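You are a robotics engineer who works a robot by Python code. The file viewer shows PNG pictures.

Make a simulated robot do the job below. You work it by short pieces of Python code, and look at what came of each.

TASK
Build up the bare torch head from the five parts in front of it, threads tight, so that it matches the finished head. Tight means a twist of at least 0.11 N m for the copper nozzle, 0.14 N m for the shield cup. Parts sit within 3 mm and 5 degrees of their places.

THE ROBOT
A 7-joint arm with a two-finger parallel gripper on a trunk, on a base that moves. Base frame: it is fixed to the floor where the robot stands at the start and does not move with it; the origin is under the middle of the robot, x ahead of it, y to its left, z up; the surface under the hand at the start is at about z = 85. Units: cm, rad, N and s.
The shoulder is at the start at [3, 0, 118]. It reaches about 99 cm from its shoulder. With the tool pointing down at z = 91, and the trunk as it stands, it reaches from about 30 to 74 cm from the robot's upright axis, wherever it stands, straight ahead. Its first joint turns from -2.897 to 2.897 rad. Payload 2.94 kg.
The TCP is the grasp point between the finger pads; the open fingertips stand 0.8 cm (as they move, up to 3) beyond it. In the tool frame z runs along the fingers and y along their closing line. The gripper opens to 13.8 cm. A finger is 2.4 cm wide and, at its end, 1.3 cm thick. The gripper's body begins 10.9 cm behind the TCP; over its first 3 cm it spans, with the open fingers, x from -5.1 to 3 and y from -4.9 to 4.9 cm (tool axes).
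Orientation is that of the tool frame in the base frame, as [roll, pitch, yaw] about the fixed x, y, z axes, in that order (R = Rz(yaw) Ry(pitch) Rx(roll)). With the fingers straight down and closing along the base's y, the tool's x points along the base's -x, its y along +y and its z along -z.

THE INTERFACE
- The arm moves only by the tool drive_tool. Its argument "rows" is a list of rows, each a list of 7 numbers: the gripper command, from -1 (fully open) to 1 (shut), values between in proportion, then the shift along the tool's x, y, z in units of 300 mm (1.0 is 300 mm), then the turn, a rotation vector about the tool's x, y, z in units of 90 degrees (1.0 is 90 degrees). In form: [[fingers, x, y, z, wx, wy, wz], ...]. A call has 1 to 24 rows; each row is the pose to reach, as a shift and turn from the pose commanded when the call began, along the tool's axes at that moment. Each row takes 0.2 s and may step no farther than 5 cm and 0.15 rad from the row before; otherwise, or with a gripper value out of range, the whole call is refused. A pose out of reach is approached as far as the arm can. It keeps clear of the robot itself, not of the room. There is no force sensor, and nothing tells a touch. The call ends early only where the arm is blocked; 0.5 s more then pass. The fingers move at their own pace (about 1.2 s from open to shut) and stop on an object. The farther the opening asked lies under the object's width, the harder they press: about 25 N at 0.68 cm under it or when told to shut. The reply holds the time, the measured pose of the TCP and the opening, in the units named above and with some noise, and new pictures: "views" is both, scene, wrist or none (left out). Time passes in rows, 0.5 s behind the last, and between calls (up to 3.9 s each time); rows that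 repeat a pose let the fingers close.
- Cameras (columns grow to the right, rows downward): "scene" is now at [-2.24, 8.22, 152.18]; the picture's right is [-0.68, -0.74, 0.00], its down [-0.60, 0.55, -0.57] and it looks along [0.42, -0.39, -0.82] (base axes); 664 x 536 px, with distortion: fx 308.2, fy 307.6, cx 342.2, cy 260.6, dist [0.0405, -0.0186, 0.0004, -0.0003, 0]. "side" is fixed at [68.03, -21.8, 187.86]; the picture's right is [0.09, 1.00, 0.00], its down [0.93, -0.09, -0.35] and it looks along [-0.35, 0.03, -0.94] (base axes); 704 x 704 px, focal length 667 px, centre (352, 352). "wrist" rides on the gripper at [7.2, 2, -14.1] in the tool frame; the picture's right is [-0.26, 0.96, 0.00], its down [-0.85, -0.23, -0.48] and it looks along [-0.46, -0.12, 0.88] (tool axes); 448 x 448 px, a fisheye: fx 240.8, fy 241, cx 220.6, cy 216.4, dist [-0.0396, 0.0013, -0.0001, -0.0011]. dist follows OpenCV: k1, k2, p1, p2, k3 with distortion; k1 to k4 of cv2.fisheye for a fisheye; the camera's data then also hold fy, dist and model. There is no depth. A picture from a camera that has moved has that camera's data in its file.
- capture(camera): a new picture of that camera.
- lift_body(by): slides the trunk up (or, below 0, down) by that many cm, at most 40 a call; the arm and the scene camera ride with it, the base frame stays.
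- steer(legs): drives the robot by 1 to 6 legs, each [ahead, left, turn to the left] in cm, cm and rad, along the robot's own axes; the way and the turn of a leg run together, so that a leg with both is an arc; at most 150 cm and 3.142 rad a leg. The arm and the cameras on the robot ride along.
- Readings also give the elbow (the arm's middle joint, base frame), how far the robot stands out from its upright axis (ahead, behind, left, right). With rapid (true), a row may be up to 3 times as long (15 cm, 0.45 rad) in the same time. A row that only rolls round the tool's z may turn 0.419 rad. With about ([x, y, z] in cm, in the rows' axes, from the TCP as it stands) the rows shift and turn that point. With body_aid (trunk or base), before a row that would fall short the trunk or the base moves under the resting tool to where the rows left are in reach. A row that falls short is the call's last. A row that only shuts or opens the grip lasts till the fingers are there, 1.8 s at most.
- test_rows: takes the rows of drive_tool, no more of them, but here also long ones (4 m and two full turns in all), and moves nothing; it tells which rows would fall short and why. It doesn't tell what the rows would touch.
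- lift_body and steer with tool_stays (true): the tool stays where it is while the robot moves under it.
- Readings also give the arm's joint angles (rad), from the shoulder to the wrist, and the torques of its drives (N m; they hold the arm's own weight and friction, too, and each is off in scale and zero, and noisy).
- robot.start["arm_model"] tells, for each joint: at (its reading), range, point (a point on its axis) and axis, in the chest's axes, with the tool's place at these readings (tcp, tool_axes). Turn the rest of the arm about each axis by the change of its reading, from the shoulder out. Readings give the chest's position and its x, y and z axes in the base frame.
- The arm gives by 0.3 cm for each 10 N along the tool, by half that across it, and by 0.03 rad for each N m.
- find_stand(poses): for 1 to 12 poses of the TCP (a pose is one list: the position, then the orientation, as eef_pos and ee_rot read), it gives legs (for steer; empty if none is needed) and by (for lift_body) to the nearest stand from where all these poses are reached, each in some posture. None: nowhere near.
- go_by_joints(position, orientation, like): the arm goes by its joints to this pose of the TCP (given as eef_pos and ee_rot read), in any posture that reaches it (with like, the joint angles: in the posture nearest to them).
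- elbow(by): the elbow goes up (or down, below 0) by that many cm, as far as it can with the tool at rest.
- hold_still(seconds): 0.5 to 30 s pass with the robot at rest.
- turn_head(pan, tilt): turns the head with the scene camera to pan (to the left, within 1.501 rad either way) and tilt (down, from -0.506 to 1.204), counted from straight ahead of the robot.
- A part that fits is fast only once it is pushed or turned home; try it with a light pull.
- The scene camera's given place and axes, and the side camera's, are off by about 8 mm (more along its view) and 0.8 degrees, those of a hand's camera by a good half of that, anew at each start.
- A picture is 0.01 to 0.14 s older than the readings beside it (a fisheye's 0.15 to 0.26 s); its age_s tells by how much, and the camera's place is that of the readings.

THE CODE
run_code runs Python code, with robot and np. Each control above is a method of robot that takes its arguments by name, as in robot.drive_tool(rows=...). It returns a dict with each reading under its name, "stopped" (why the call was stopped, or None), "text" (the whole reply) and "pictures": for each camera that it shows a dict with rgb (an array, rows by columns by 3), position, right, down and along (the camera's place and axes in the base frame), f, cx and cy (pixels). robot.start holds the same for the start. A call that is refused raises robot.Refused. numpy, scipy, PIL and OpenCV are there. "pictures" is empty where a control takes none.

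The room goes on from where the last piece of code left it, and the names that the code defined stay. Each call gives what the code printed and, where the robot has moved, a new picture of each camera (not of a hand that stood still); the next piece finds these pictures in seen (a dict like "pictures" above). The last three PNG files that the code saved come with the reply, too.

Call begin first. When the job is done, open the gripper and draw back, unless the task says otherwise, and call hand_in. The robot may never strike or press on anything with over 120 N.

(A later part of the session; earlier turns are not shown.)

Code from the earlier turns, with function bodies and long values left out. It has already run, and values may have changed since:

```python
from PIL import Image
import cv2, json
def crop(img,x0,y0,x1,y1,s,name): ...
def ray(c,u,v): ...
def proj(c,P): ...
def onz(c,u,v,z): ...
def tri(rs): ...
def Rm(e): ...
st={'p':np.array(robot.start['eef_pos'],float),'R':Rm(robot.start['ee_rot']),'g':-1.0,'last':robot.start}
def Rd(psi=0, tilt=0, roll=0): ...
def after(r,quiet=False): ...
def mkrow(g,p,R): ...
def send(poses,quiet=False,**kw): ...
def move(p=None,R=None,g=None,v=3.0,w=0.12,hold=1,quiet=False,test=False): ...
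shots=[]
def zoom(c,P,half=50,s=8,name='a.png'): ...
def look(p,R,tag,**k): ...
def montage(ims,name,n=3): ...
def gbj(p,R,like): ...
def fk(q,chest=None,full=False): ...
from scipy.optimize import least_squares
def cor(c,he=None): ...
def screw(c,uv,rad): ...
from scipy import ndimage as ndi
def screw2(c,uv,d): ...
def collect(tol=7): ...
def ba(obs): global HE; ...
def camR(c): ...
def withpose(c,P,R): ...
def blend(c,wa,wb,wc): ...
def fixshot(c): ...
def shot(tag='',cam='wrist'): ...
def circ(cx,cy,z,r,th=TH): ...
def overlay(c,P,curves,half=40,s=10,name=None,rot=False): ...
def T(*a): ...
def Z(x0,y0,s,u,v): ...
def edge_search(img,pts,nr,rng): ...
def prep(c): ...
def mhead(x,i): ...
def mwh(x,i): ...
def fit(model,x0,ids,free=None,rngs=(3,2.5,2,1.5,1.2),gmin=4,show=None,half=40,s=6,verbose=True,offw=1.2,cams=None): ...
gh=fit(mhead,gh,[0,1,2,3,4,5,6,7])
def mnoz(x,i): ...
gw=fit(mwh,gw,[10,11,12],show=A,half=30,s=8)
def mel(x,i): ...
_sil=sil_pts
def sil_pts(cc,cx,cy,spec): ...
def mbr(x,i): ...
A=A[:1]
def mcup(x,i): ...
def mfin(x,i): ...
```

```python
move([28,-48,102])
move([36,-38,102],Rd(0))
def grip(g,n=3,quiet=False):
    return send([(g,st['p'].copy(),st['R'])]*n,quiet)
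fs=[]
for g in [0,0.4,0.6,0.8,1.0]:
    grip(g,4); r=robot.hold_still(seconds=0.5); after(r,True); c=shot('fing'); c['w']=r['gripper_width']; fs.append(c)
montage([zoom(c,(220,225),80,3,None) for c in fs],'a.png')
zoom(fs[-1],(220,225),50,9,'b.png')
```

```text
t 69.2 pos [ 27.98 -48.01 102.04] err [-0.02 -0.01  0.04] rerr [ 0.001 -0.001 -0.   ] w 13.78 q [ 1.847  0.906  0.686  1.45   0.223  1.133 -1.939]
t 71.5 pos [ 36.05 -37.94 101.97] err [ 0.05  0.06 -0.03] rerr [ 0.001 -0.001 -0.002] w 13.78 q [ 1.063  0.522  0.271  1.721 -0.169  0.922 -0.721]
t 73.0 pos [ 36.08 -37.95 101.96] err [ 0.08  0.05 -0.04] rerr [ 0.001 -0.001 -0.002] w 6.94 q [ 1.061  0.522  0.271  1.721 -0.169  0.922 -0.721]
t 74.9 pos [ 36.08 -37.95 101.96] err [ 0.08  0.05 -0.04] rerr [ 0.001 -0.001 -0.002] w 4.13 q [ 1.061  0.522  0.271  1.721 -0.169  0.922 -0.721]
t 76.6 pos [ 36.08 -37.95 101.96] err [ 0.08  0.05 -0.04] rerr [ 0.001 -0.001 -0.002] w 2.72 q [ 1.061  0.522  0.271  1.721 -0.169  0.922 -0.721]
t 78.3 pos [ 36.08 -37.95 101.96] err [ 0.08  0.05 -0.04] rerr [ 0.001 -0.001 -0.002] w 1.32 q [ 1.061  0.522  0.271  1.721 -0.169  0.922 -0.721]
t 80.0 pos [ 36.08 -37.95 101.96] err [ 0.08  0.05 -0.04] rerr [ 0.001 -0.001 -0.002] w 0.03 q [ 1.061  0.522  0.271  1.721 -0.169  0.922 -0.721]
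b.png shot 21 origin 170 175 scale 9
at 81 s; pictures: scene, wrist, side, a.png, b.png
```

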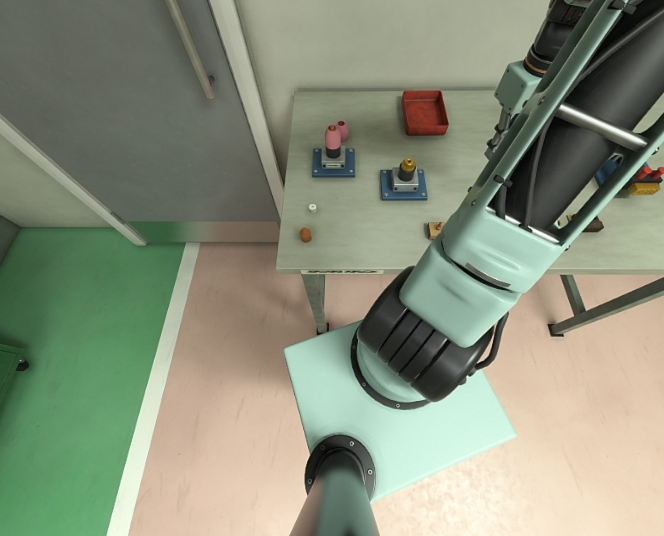

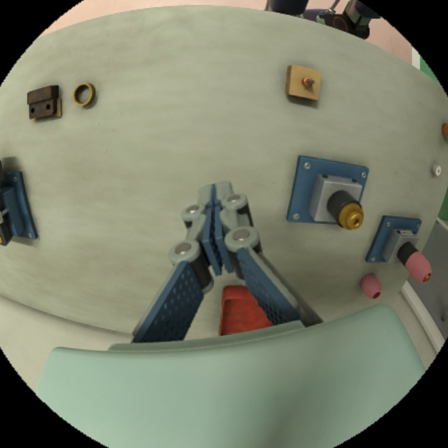

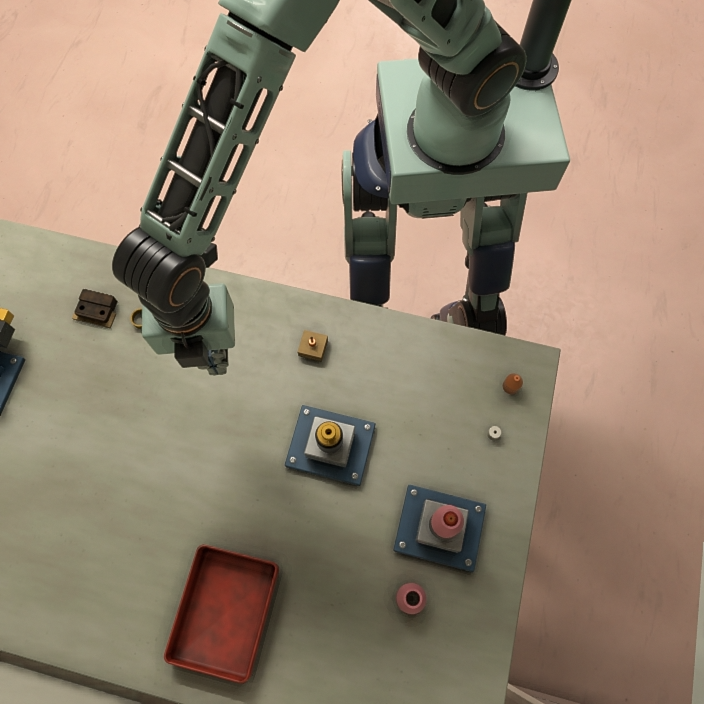

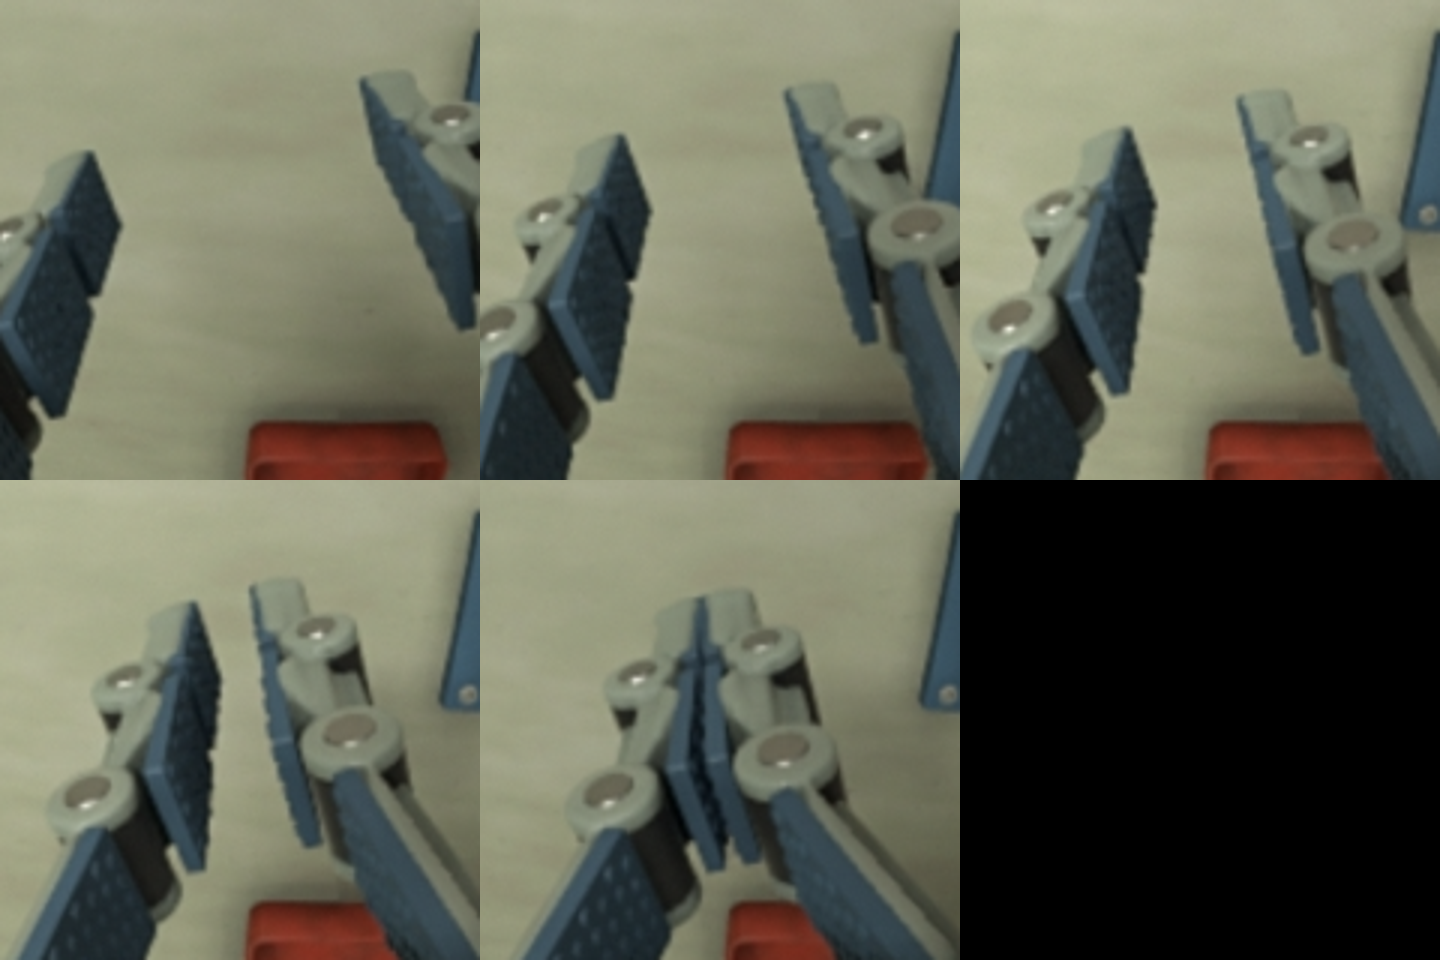

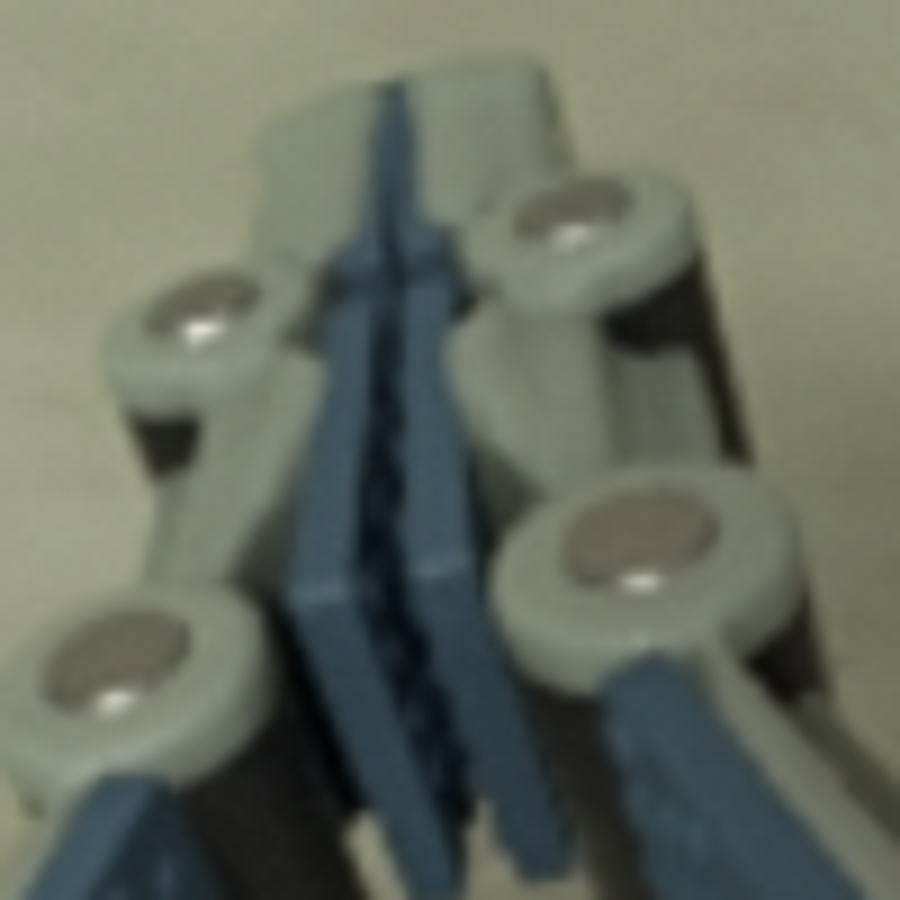

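```python
TC=cor(withpose(shots[0],np.zeros(3),np.eye(3)))
print(TC['position'],TC['along'])
def ony(uv,y):
    o,d=ray(TC,*uv); return o+d*(y-o[1])/d[1]
def onx(uv,x):
    o,d=ray(TC,*uv); return o+d*(x-o[0])/d[0]
for w,pts in [(6.94,[(92,152),(122,225),(360,79)]),(4.13,[(622-480,135),(651-480,210),(784-480,92)]),(2.72,[(1128-960,128),(1157-960,203),(1237-960,98)]),(1.32,[(195,602-480),(221,678-480),(250,587-480)])]:
    uv=[Z(140,145,3,*q) for q in pts]
    print(w,'L near',ony(uv[0],-w/2),onx(uv[0],1.2),'L far',ony(uv[1],-w/2),onx(uv[1],-1.2),'R near',onx(uv[2],1.2))
print(onx(Z(170,175,9,395,80),1.2))
zoom(fs[1],(200,215),35,12,'a.png'); zoom(fs[1],(250,195),35,12,'b.png')
```

```text
[  7.16    2.083 -14.271] [-0.463 -0.119  0.878]
6.94 L near [ 1.108 -3.47   2.644] [ 1.2   -3.386  2.386] L far [-1.182 -3.47   2.719] [-1.2   -3.482  2.755] R near [1.2   3.587 2.508]
4.13 L near [ 1.171 -2.065  2.673] [ 1.2   -2.045  2.591] L far [-1.179 -2.065  2.858] [-1.2   -2.075  2.901] R near [1.2   2.166 2.575]
2.72 L near [ 1.177 -1.36   2.639] [ 1.2   -1.347  2.574] L far [-1.252 -1.36   3.03 ] [-1.2   -1.339  2.923] R near [1.2   1.481 2.64 ]
1.32 L near [ 1.134 -0.66   2.658] [ 1.2   -0.63   2.474] L far [-1.185 -0.66   2.826] [-1.2   -0.665  2.857] R near [1.2   0.786 2.498]
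[1.2   0.062 2.344]
a.png shot 18 origin 165 180 scale 12
b.png shot 18 origin 215 160 scale 12
at 81 s; pictures: a.png, b.png
```

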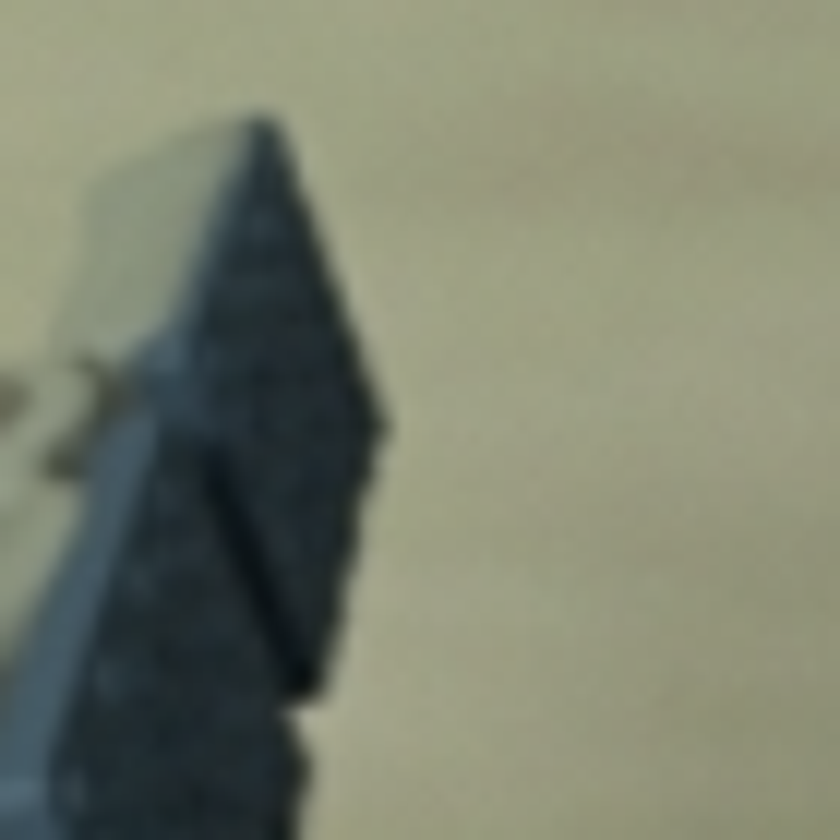

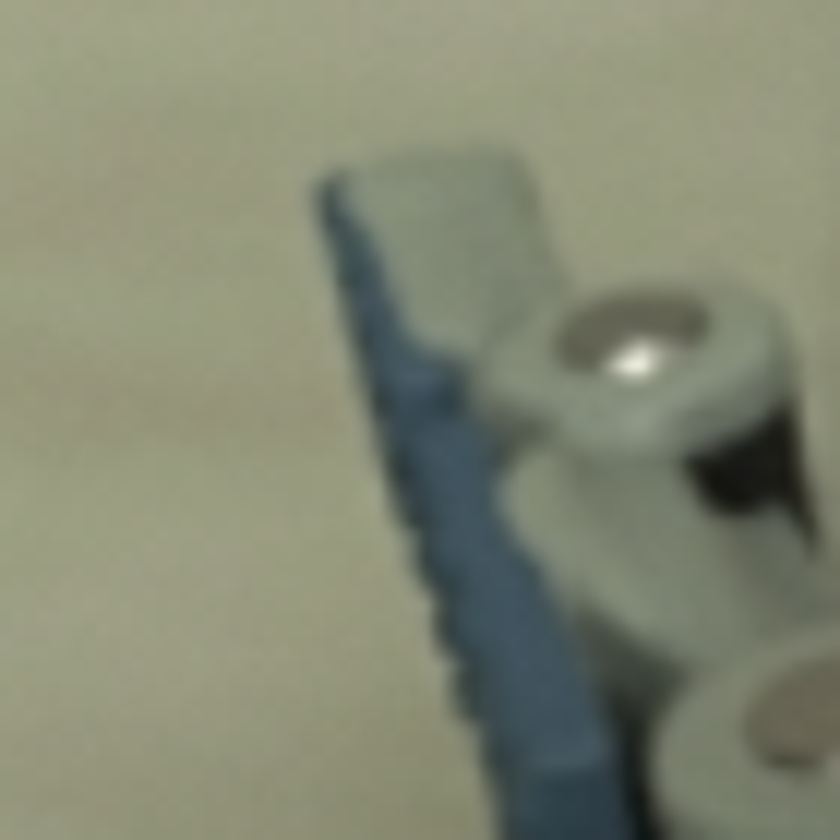

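```python
def G(w): return float(np.clip(1-2*w/13.8,-1,1))
grip(G(5),3)
move([29.0,-24.85,100],Rd(0))
a=look([29.0,-24.85,93.5],Rd(0.5),'el')
b=look([29.0,-24.85,93.5],Rd(-1.0),'el')
d=look([29.0,-24.85,93.5],Rd(-0.3),'el')
def mel(x,i):
    if i==13: return [('c',x['z1']-0.1,x['r'],'full')]
    s=[('c',x['z0'],x['r'],'near'),('s',x['z0'],x['r'],x['z1'],x['r']),('c',x['z1']-0.05,x['r'],np.r_[np.linspace(1.7,2.4,6),-np.linspace(1.7,2.4,6)]),('s',x['z2'],x['rp'],x['z3'],0.03)]
    if i==14: s+=[('s',x['z1']+.5,x['rp'],x['z2'],x['rp'])]
    return s
ge=fit(mel,dict(x=29.0,y=-24.85,z0=86.93,z1=87.96,r=0.56,rp=0.22,z2=89.44,z3=89.95),[14,a['id'],b['id'],d['id']],show='a.png',half=24,s=10,rngs=(1.5,1.2,1.2))
```

```text
t 81.7 pos [ 36.08 -37.95 101.96] err [ 0.08  0.05 -0.04] rerr [ 0.001 -0.001 -0.002] w 4.98 q [ 1.061  0.522  0.271  1.721 -0.169  0.922 -0.721]
t 83.5 pos [ 28.9  -24.86 100.02] err [-0.1  -0.01  0.02] rerr [-0.002 -0.001 -0.002] w 4.98 q [ 1.035  0.232  0.297  2.241 -0.108  0.679 -0.66 ]
t 85.0 pos [ 29.04 -24.78  93.41] err [ 0.04  0.07 -0.09] rerr [ 0.004 -0.     0.003] w 4.98 q [ 1.098  0.41   0.374  2.274 -0.302  0.504 -0.99 ]
t 88.6 pos [ 28.94 -24.85  93.4 ] err [-0.06  0.   -0.1 ] rerr [ 0.001 -0.003  0.   ] w 4.98 q [ 0.752  0.384 -0.016  2.278  0.019  0.478  0.216]
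t 90.8 pos [ 28.97 -24.84  93.42] err [-0.03  0.01 -0.08] rerr [ 0.    -0.004 -0.001] w 4.98 q [ 0.901  0.387  0.15   2.276 -0.115  0.483 -0.36 ]
{'x': 29.021, 'y': -24.898, 'z0': 87.024, 'z1': 87.963, 'r': 0.585, 'rp': 0.224, 'z2': 89.497, 'z3': 89.948} rms 0.3 off [[0.5, 0.0], [-0.1, 0.2], [0.7, 0.6], [0.2, -0.2]]
at 91 s; pictures: scene, wrist, side, a.png
```

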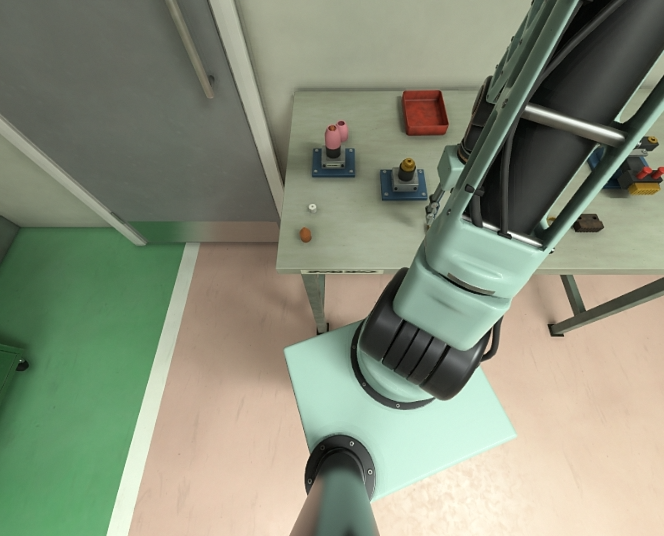

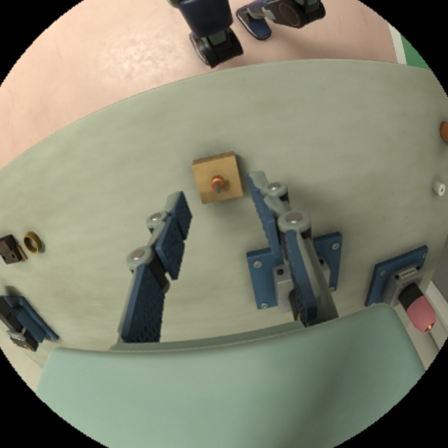

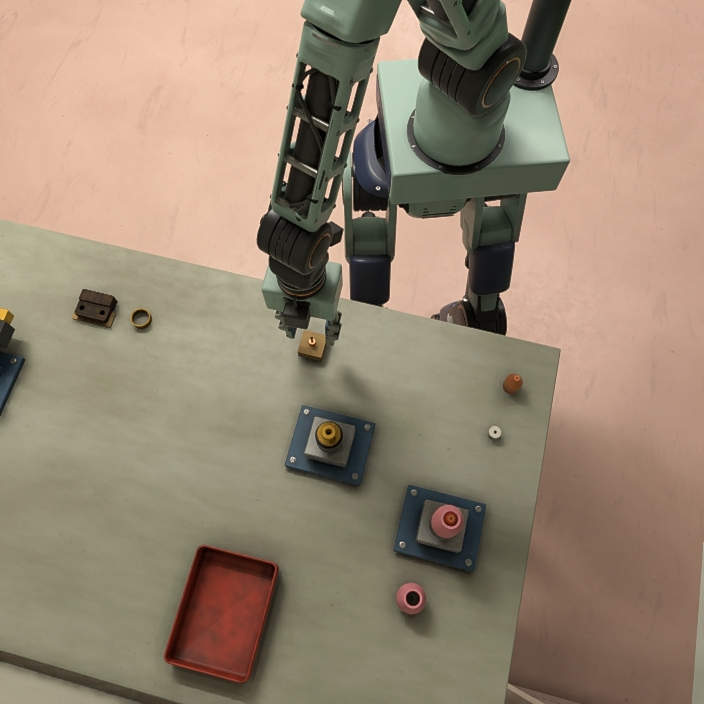

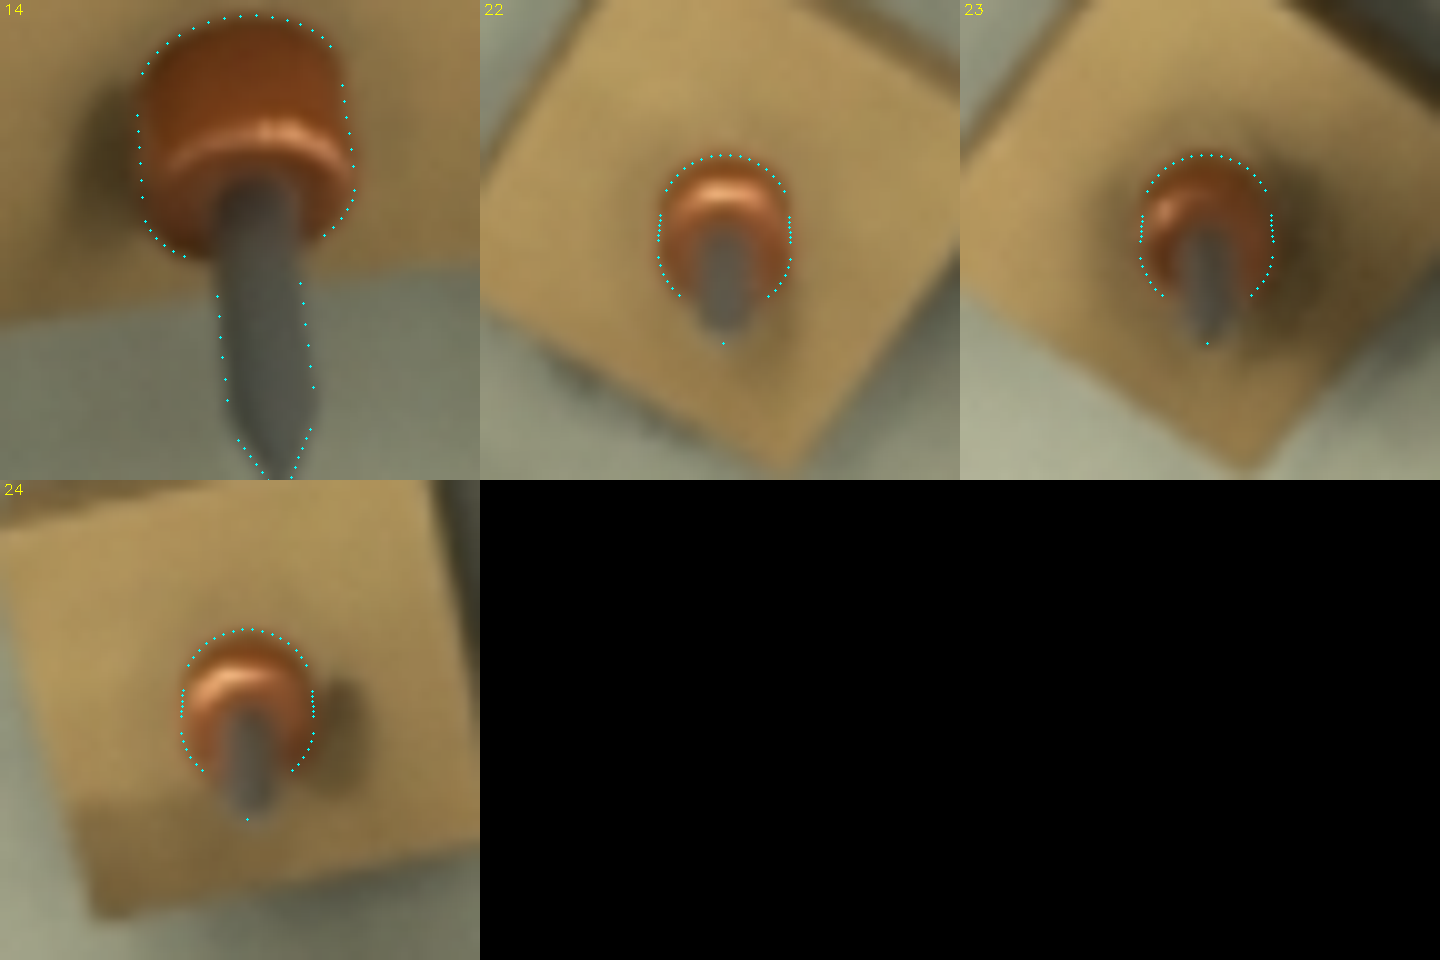

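```python
grip(G(2.6),3)
move([29.02,-24.89,90.1],v=0.8,hold=2)
r=robot.hold_still(seconds=0.5); after(r); print(r['joint torques'])
c=shot('el')
def intool(c,x): return c['R'].T@(np.array(x)-c['P'])
e=fit(mel,ge,[c['id']],free=['x','y'],offw=30,show='a.png',half=30,s=14,rngs=(1.5,1.2,1.2))
print('in tool',intool(c,[e['x'],e['y'],e['z0']]))
```

```text
t 92.3 pos [ 28.95 -24.85  93.42] err [-0.05  0.   -0.08] rerr [ 0.    -0.005 -0.003] w 2.57 q [ 0.901  0.387  0.148  2.276 -0.115  0.483 -0.358]
t 93.8 pos [ 28.88 -24.92  89.94] err [-0.14 -0.03 -0.16] rerr [ 0.    -0.005 -0.003] w 2.57 q [ 0.894  0.482  0.141  2.278 -0.166  0.391 -0.312]
t 94.3 pos [ 28.9  -24.9   89.95] err [-0.12 -0.01 -0.15] rerr [ 0.    -0.005 -0.003] w 2.57 q [ 0.894  0.48   0.141  2.278 -0.164  0.389 -0.312]
[-0.92, -14.24, 1.48, -3.73, 0.0, 0.08, -0.03]
{'x': 29.066, 'y': -24.894, 'z0': 87.024, 'z1': 87.963, 'r': 0.585, 'rp': 0.224, 'z2': 89.497, 'z3': 89.948} rms 0.21 off [[0.0, -0.0]]
in tool [-0.122  0.054  3.007]
at 94 s; pictures: scene, wrist, side, a.png
```

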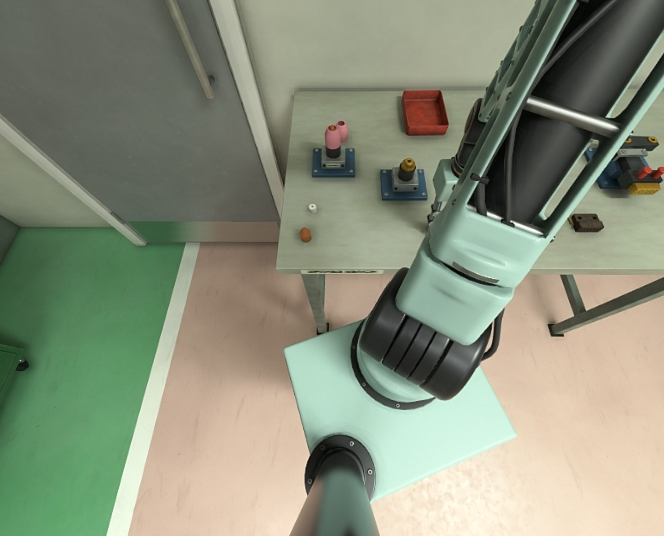

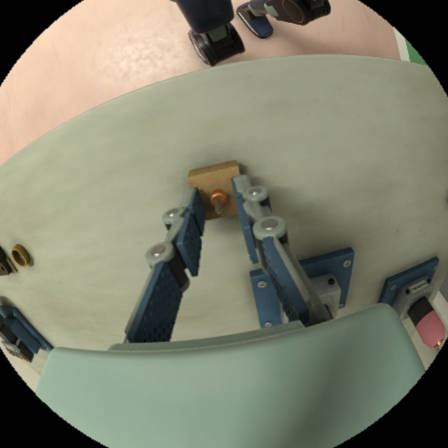

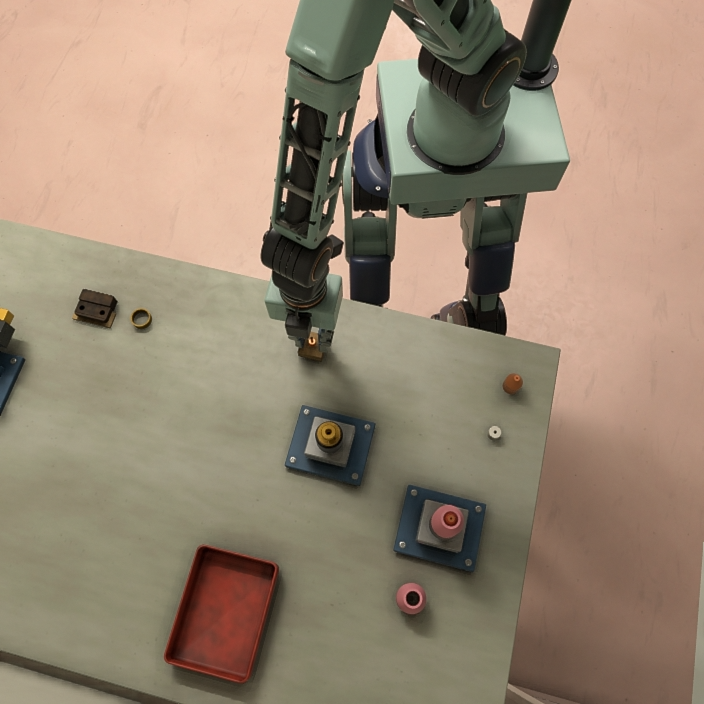

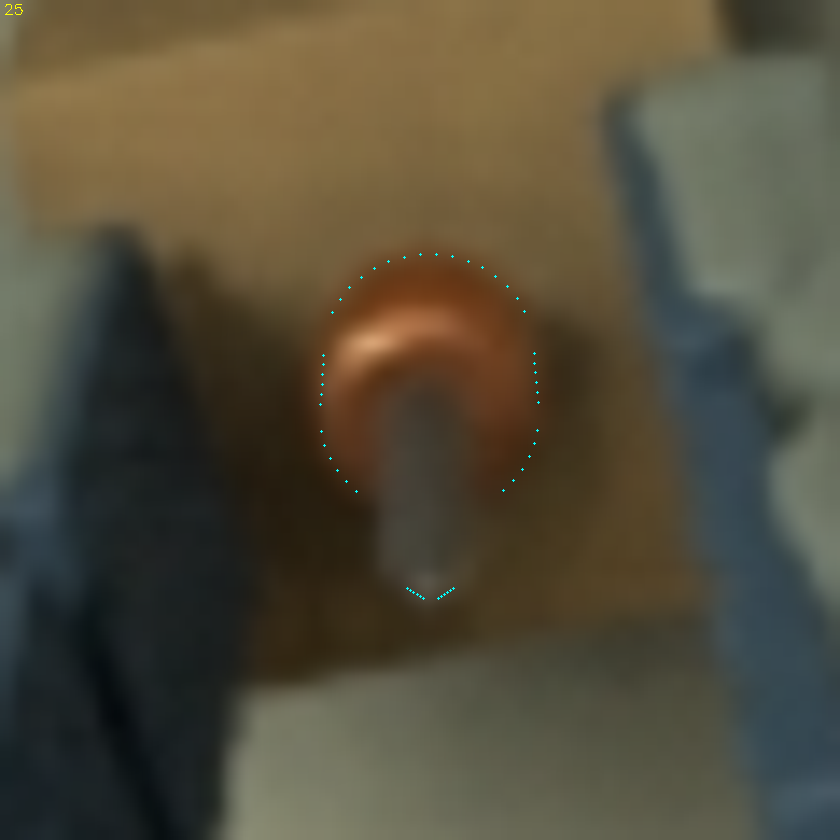

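```python
move(st['p']+st['R']@[-0.1,0,0],hold=2)
c0=shot('el')
grip(G(1.6),2); grip(G(1.2),2); c1=shot('el'); grip(G(0.85),2); r=grip(G(0.45),3); print(r['joint torques'])
c2=shot('el')
montage([zoom(c,(219,200),24,10,None) for c in (c0,c1,c2)],'a.png')
for c in (c0,):
    e=fit(mel,ge,[c['id']],free=['x','y'],offw=30,rngs=(1.5,1.2,1.2)); print('in tool',intool(c,[e['x'],e['y'],e['z0']]))
```

```text
t 95.0 pos [ 28.97 -24.87  90.  ] err [-0.146  0.05  -0.1  ] rerr [ 0.    -0.005 -0.003] w 2.57 q [ 0.892  0.482  0.141  2.274 -0.164  0.393 -0.312]
t 95.8 pos [ 28.97 -24.87  90.  ] err [-0.146  0.05  -0.1  ] rerr [ 0.    -0.005 -0.003] w 1.57 q [ 0.892  0.482  0.141  2.274 -0.164  0.391 -0.312]
t 96.4 pos [ 28.97 -24.87  90.  ] err [-0.146  0.05  -0.1  ] rerr [ 0.    -0.005 -0.003] w 1.19 q [ 0.892  0.482  0.141  2.274 -0.164  0.391 -0.312]
t 97.2 pos [ 28.97 -24.87  89.99] err [-0.146  0.05  -0.11 ] rerr [ 0.    -0.005 -0.003] w 1.19 q [ 0.892  0.482  0.141  2.274 -0.164  0.391 -0.312]
t 98.2 pos [ 28.97 -24.87  89.98] err [-0.146  0.05  -0.12 ] rerr [ 0.    -0.005 -0.003] w 1.19 q [ 0.892  0.482  0.141  2.274 -0.164  0.391 -0.312]
[-1.19, -14.08, 1.48, -3.78, -0.04, 0.06, -0.01]
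{'x': 29.063, 'y': -24.877, 'z0': 87.024, 'z1': 87.963, 'r': 0.585, 'rp': 0.224, 'z2': 89.497, 'z3': 89.948} rms 0.18 off [[0.0, -0.0]]
in tool [-0.011  0.066  3.023]
at 98 s; pictures: scene, wrist, side, a.png
```

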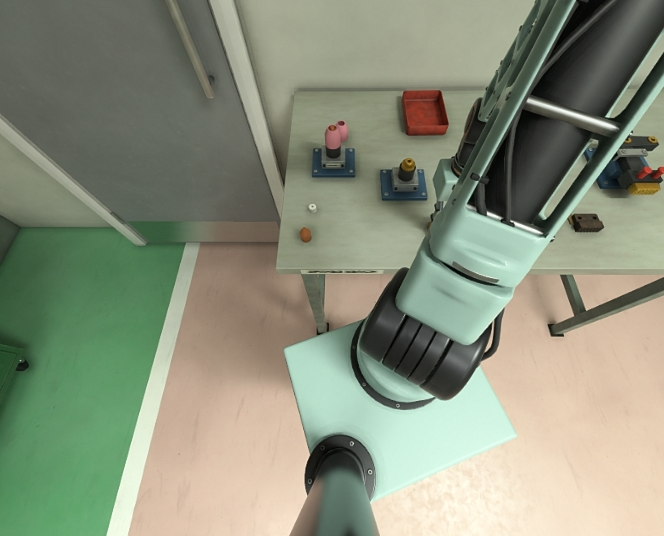

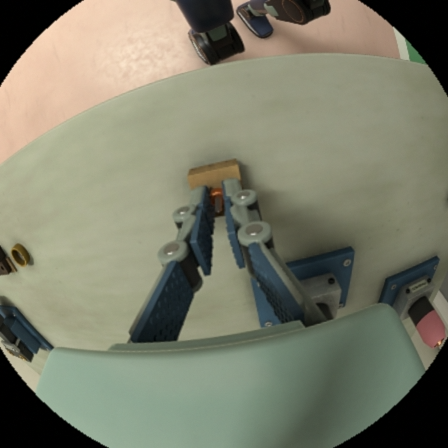

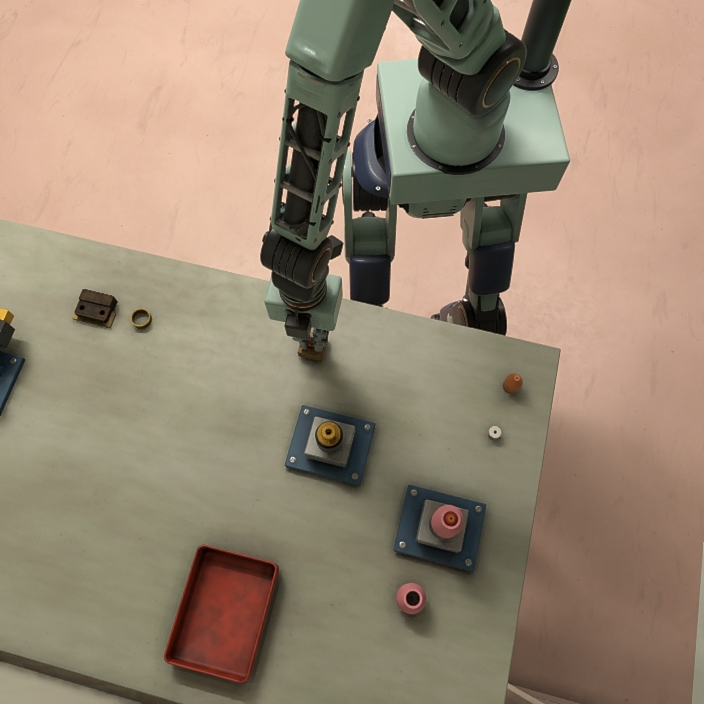

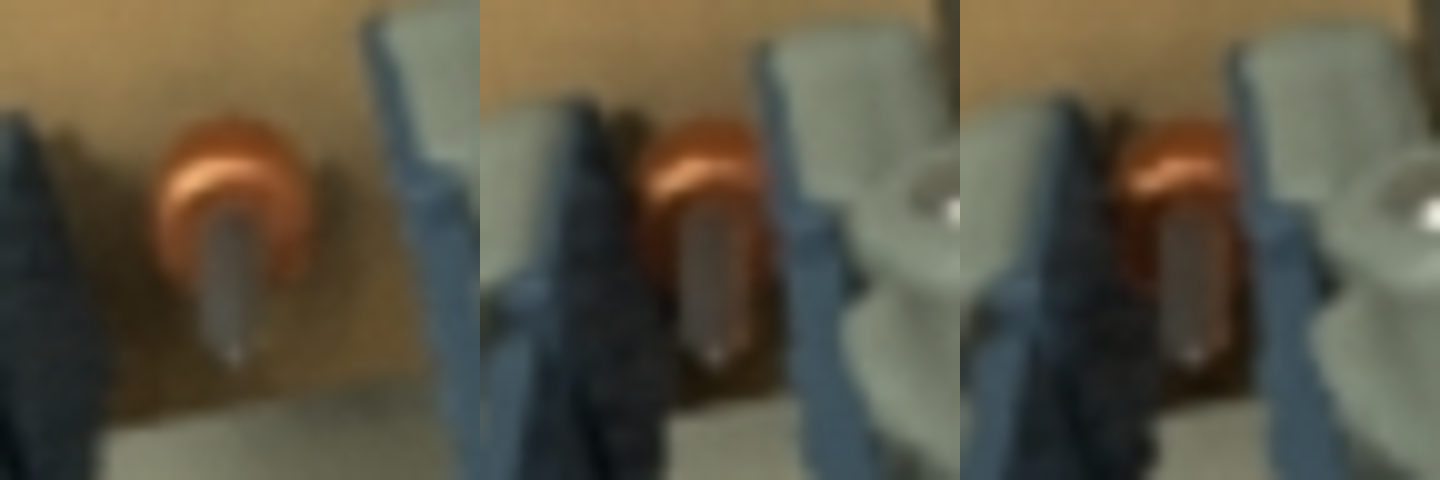

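```python
p0=st['p'].copy(); cs=[]
for dz in (0.6,1.5,3.0):
    r=move(p0+[0,0,dz],v=0.3,hold=2); print(r['joint torques']); cs.append(shot('el'))
montage([zoom(c,(219,192),30,8,None) for c in cs],'a.png')
```

```text
t 99.1 pos [ 29.12 -24.84  90.68] err [ 0.004  0.08  -0.02 ] rerr [ 0.    -0.005 -0.003] w 1.19 q [ 0.897  0.466  0.147  2.274 -0.159  0.408 -0.316]
[-0.79, -13.96, 1.45, -4.34, 0.02, 0.12, -0.05]
t 100.4 pos [ 29.14 -24.99  91.57] err [ 0.024 -0.07  -0.03 ] rerr [ 0.    -0.005 -0.003] w 1.19 q [ 0.904  0.44   0.155  2.274 -0.15   0.435 -0.325]
[-0.74, -13.31, 1.4, -4.5, -0.02, 0.18, -0.05]
t 101.9 pos [ 29.16 -25.01  93.09] err [ 0.044 -0.09  -0.01 ] rerr [ 0.    -0.005 -0.005] w 1.19 q [ 0.915  0.4    0.168  2.272 -0.136  0.476 -0.339]
[-0.96, -12.84, 1.44, -4.58, -0.05, 0.1, -0.02]
at 102 s; pictures: scene, wrist, side, a.png
```

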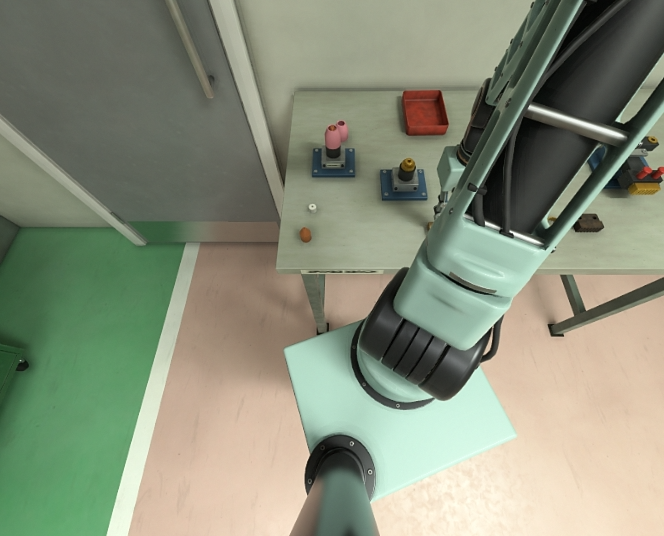

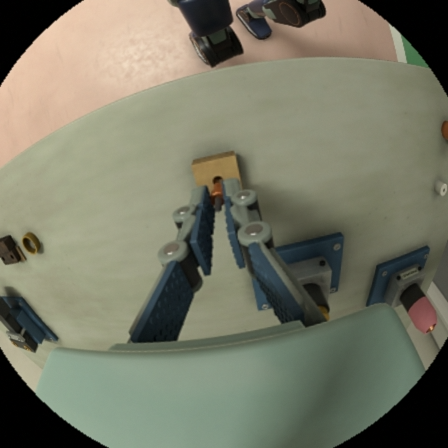

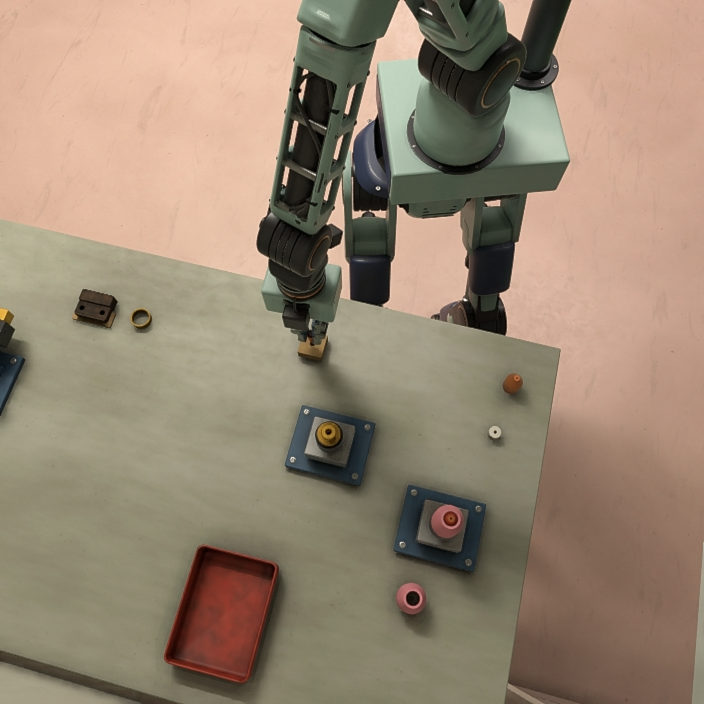

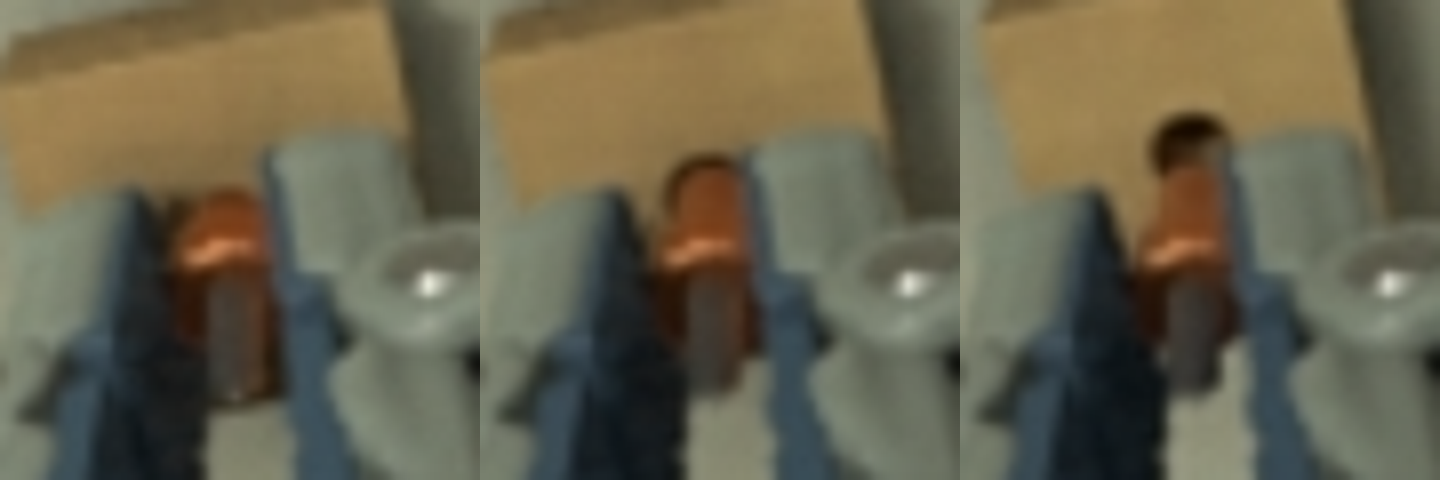

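```python
move([29.1,-24.9,103],v=2)
c=look([36,-34,103],Rd(-0.3),'held')
# pseudo world = tool frame flipped so z is up
def toolcam(c):
    return cor(withpose(c,np.zeros(3),Rd(0)))
tc=toolcam(c)
def mshank(x,i):
    return [('c',x['zb'],x['rs'],np.linspace(-1.3,0.5,10)),('c',x['z3'],0.02,[0.0]) ][:1]+[('s',-1.8,x['rp'],-0.6,x['rp'])]
im=zoom(c,(219,195),25,16,None); a=np.array(im)
for C in [circ(0,0.065,-3.02,0.585),circ(0,0.065,-2.08,0.585),circ(0,0.065,-4.6,0.35),circ(0,0.065,-0.1,0.02)]:
    for u,v in proj(tc,C): cv2.circle(a,(int((u-194+.5)*16),int((v-170+.5)*16)),1,(0,255,255),-1)
montage([im,Image.fromarray(a)],'a.png')
```

```text
t 103.4 pos [ 29.05 -24.83 103.16] err [-0.05  0.07  0.16] rerr [ 0.001 -0.003 -0.003] w 1.19 q [ 0.951  0.164  0.202  2.208 -0.044  0.771 -0.419]
t 104.8 pos [ 36.03 -34.09 102.82] err [ 0.03 -0.09 -0.18] rerr [ 0.004  0.003 -0.002] w 0.42 q [ 0.934  0.433  0.166  1.817 -0.087  0.902 -0.428]
at 106 s; pictures: scene, wrist, side, a.png
```

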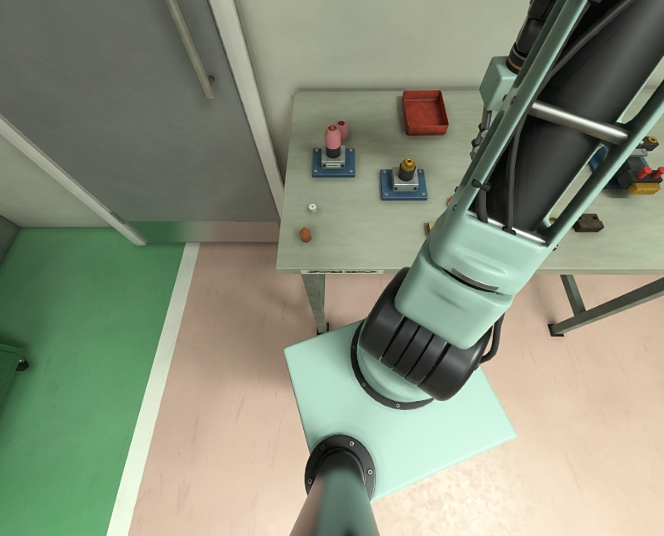

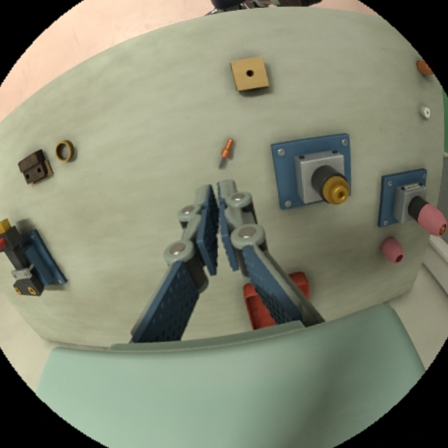

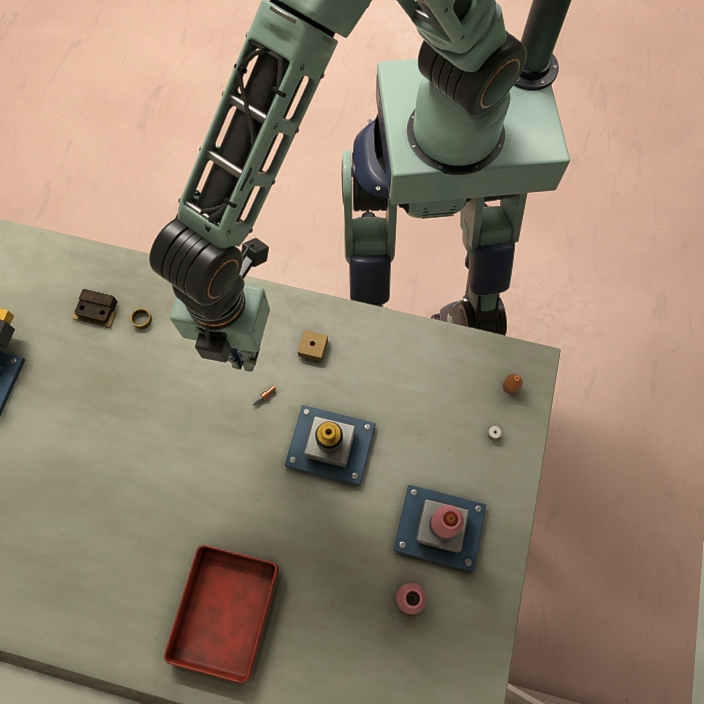

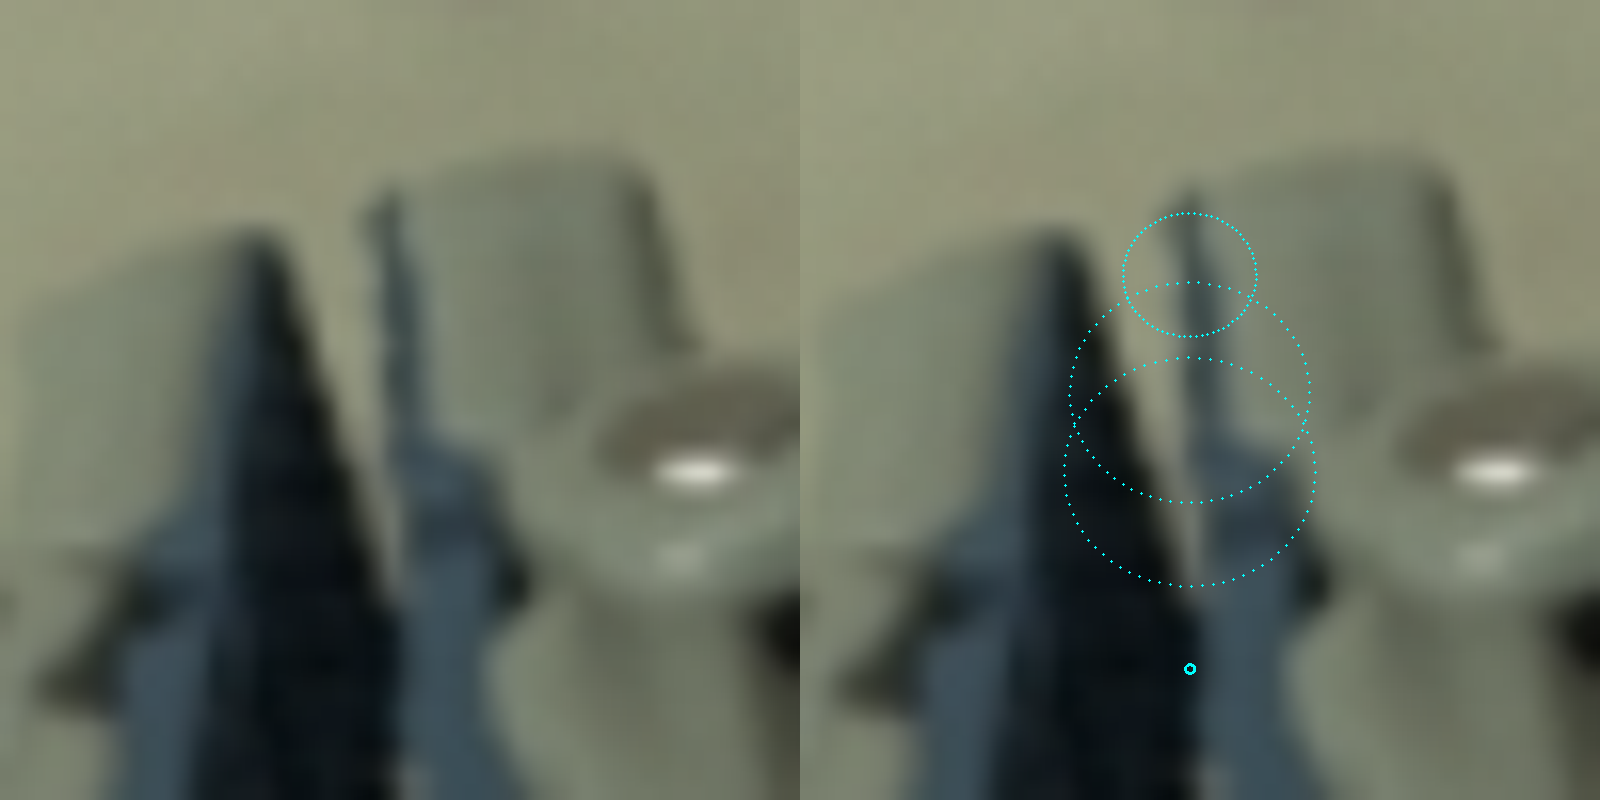

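```python
cc=cor(c)
print(onz(cc,231.5,139.5,85.5),onz(cc,220.5,168,85.5),onz(cc,226,153.5,85.6))
EL2=onz(cc,226,153.5,85.6)
grip(G(7),4)
a=look([EL2[0]+3,EL2[1]-1,92],Rd(-0.3),'el2',v=2)
zoom(a,proj(cor(a),EL2)[0],40,11,'a.png')
```

```text
[ 35.501 -31.52   85.5  ] [ 38.083 -34.913  85.5  ] [ 36.728 -33.166  85.6  ]
t 107.3 pos [ 36.04 -34.08 102.82] err [ 0.04 -0.08 -0.18] rerr [ 0.003  0.001 -0.002] w 6.98 q [ 0.934  0.431  0.166  1.82  -0.087  0.901 -0.428]
t 109.0 pos [ 39.61 -34.07  91.83] err [-0.118  0.096 -0.17 ] rerr [ 0.003  0.001 -0.002] w 6.98 q [ 0.869  0.682  0.157  1.773 -0.154  0.702 -0.326]
a.png shot 33 origin 168 108 scale 11
at 110 s; pictures: scene, wrist, side, a.png
```

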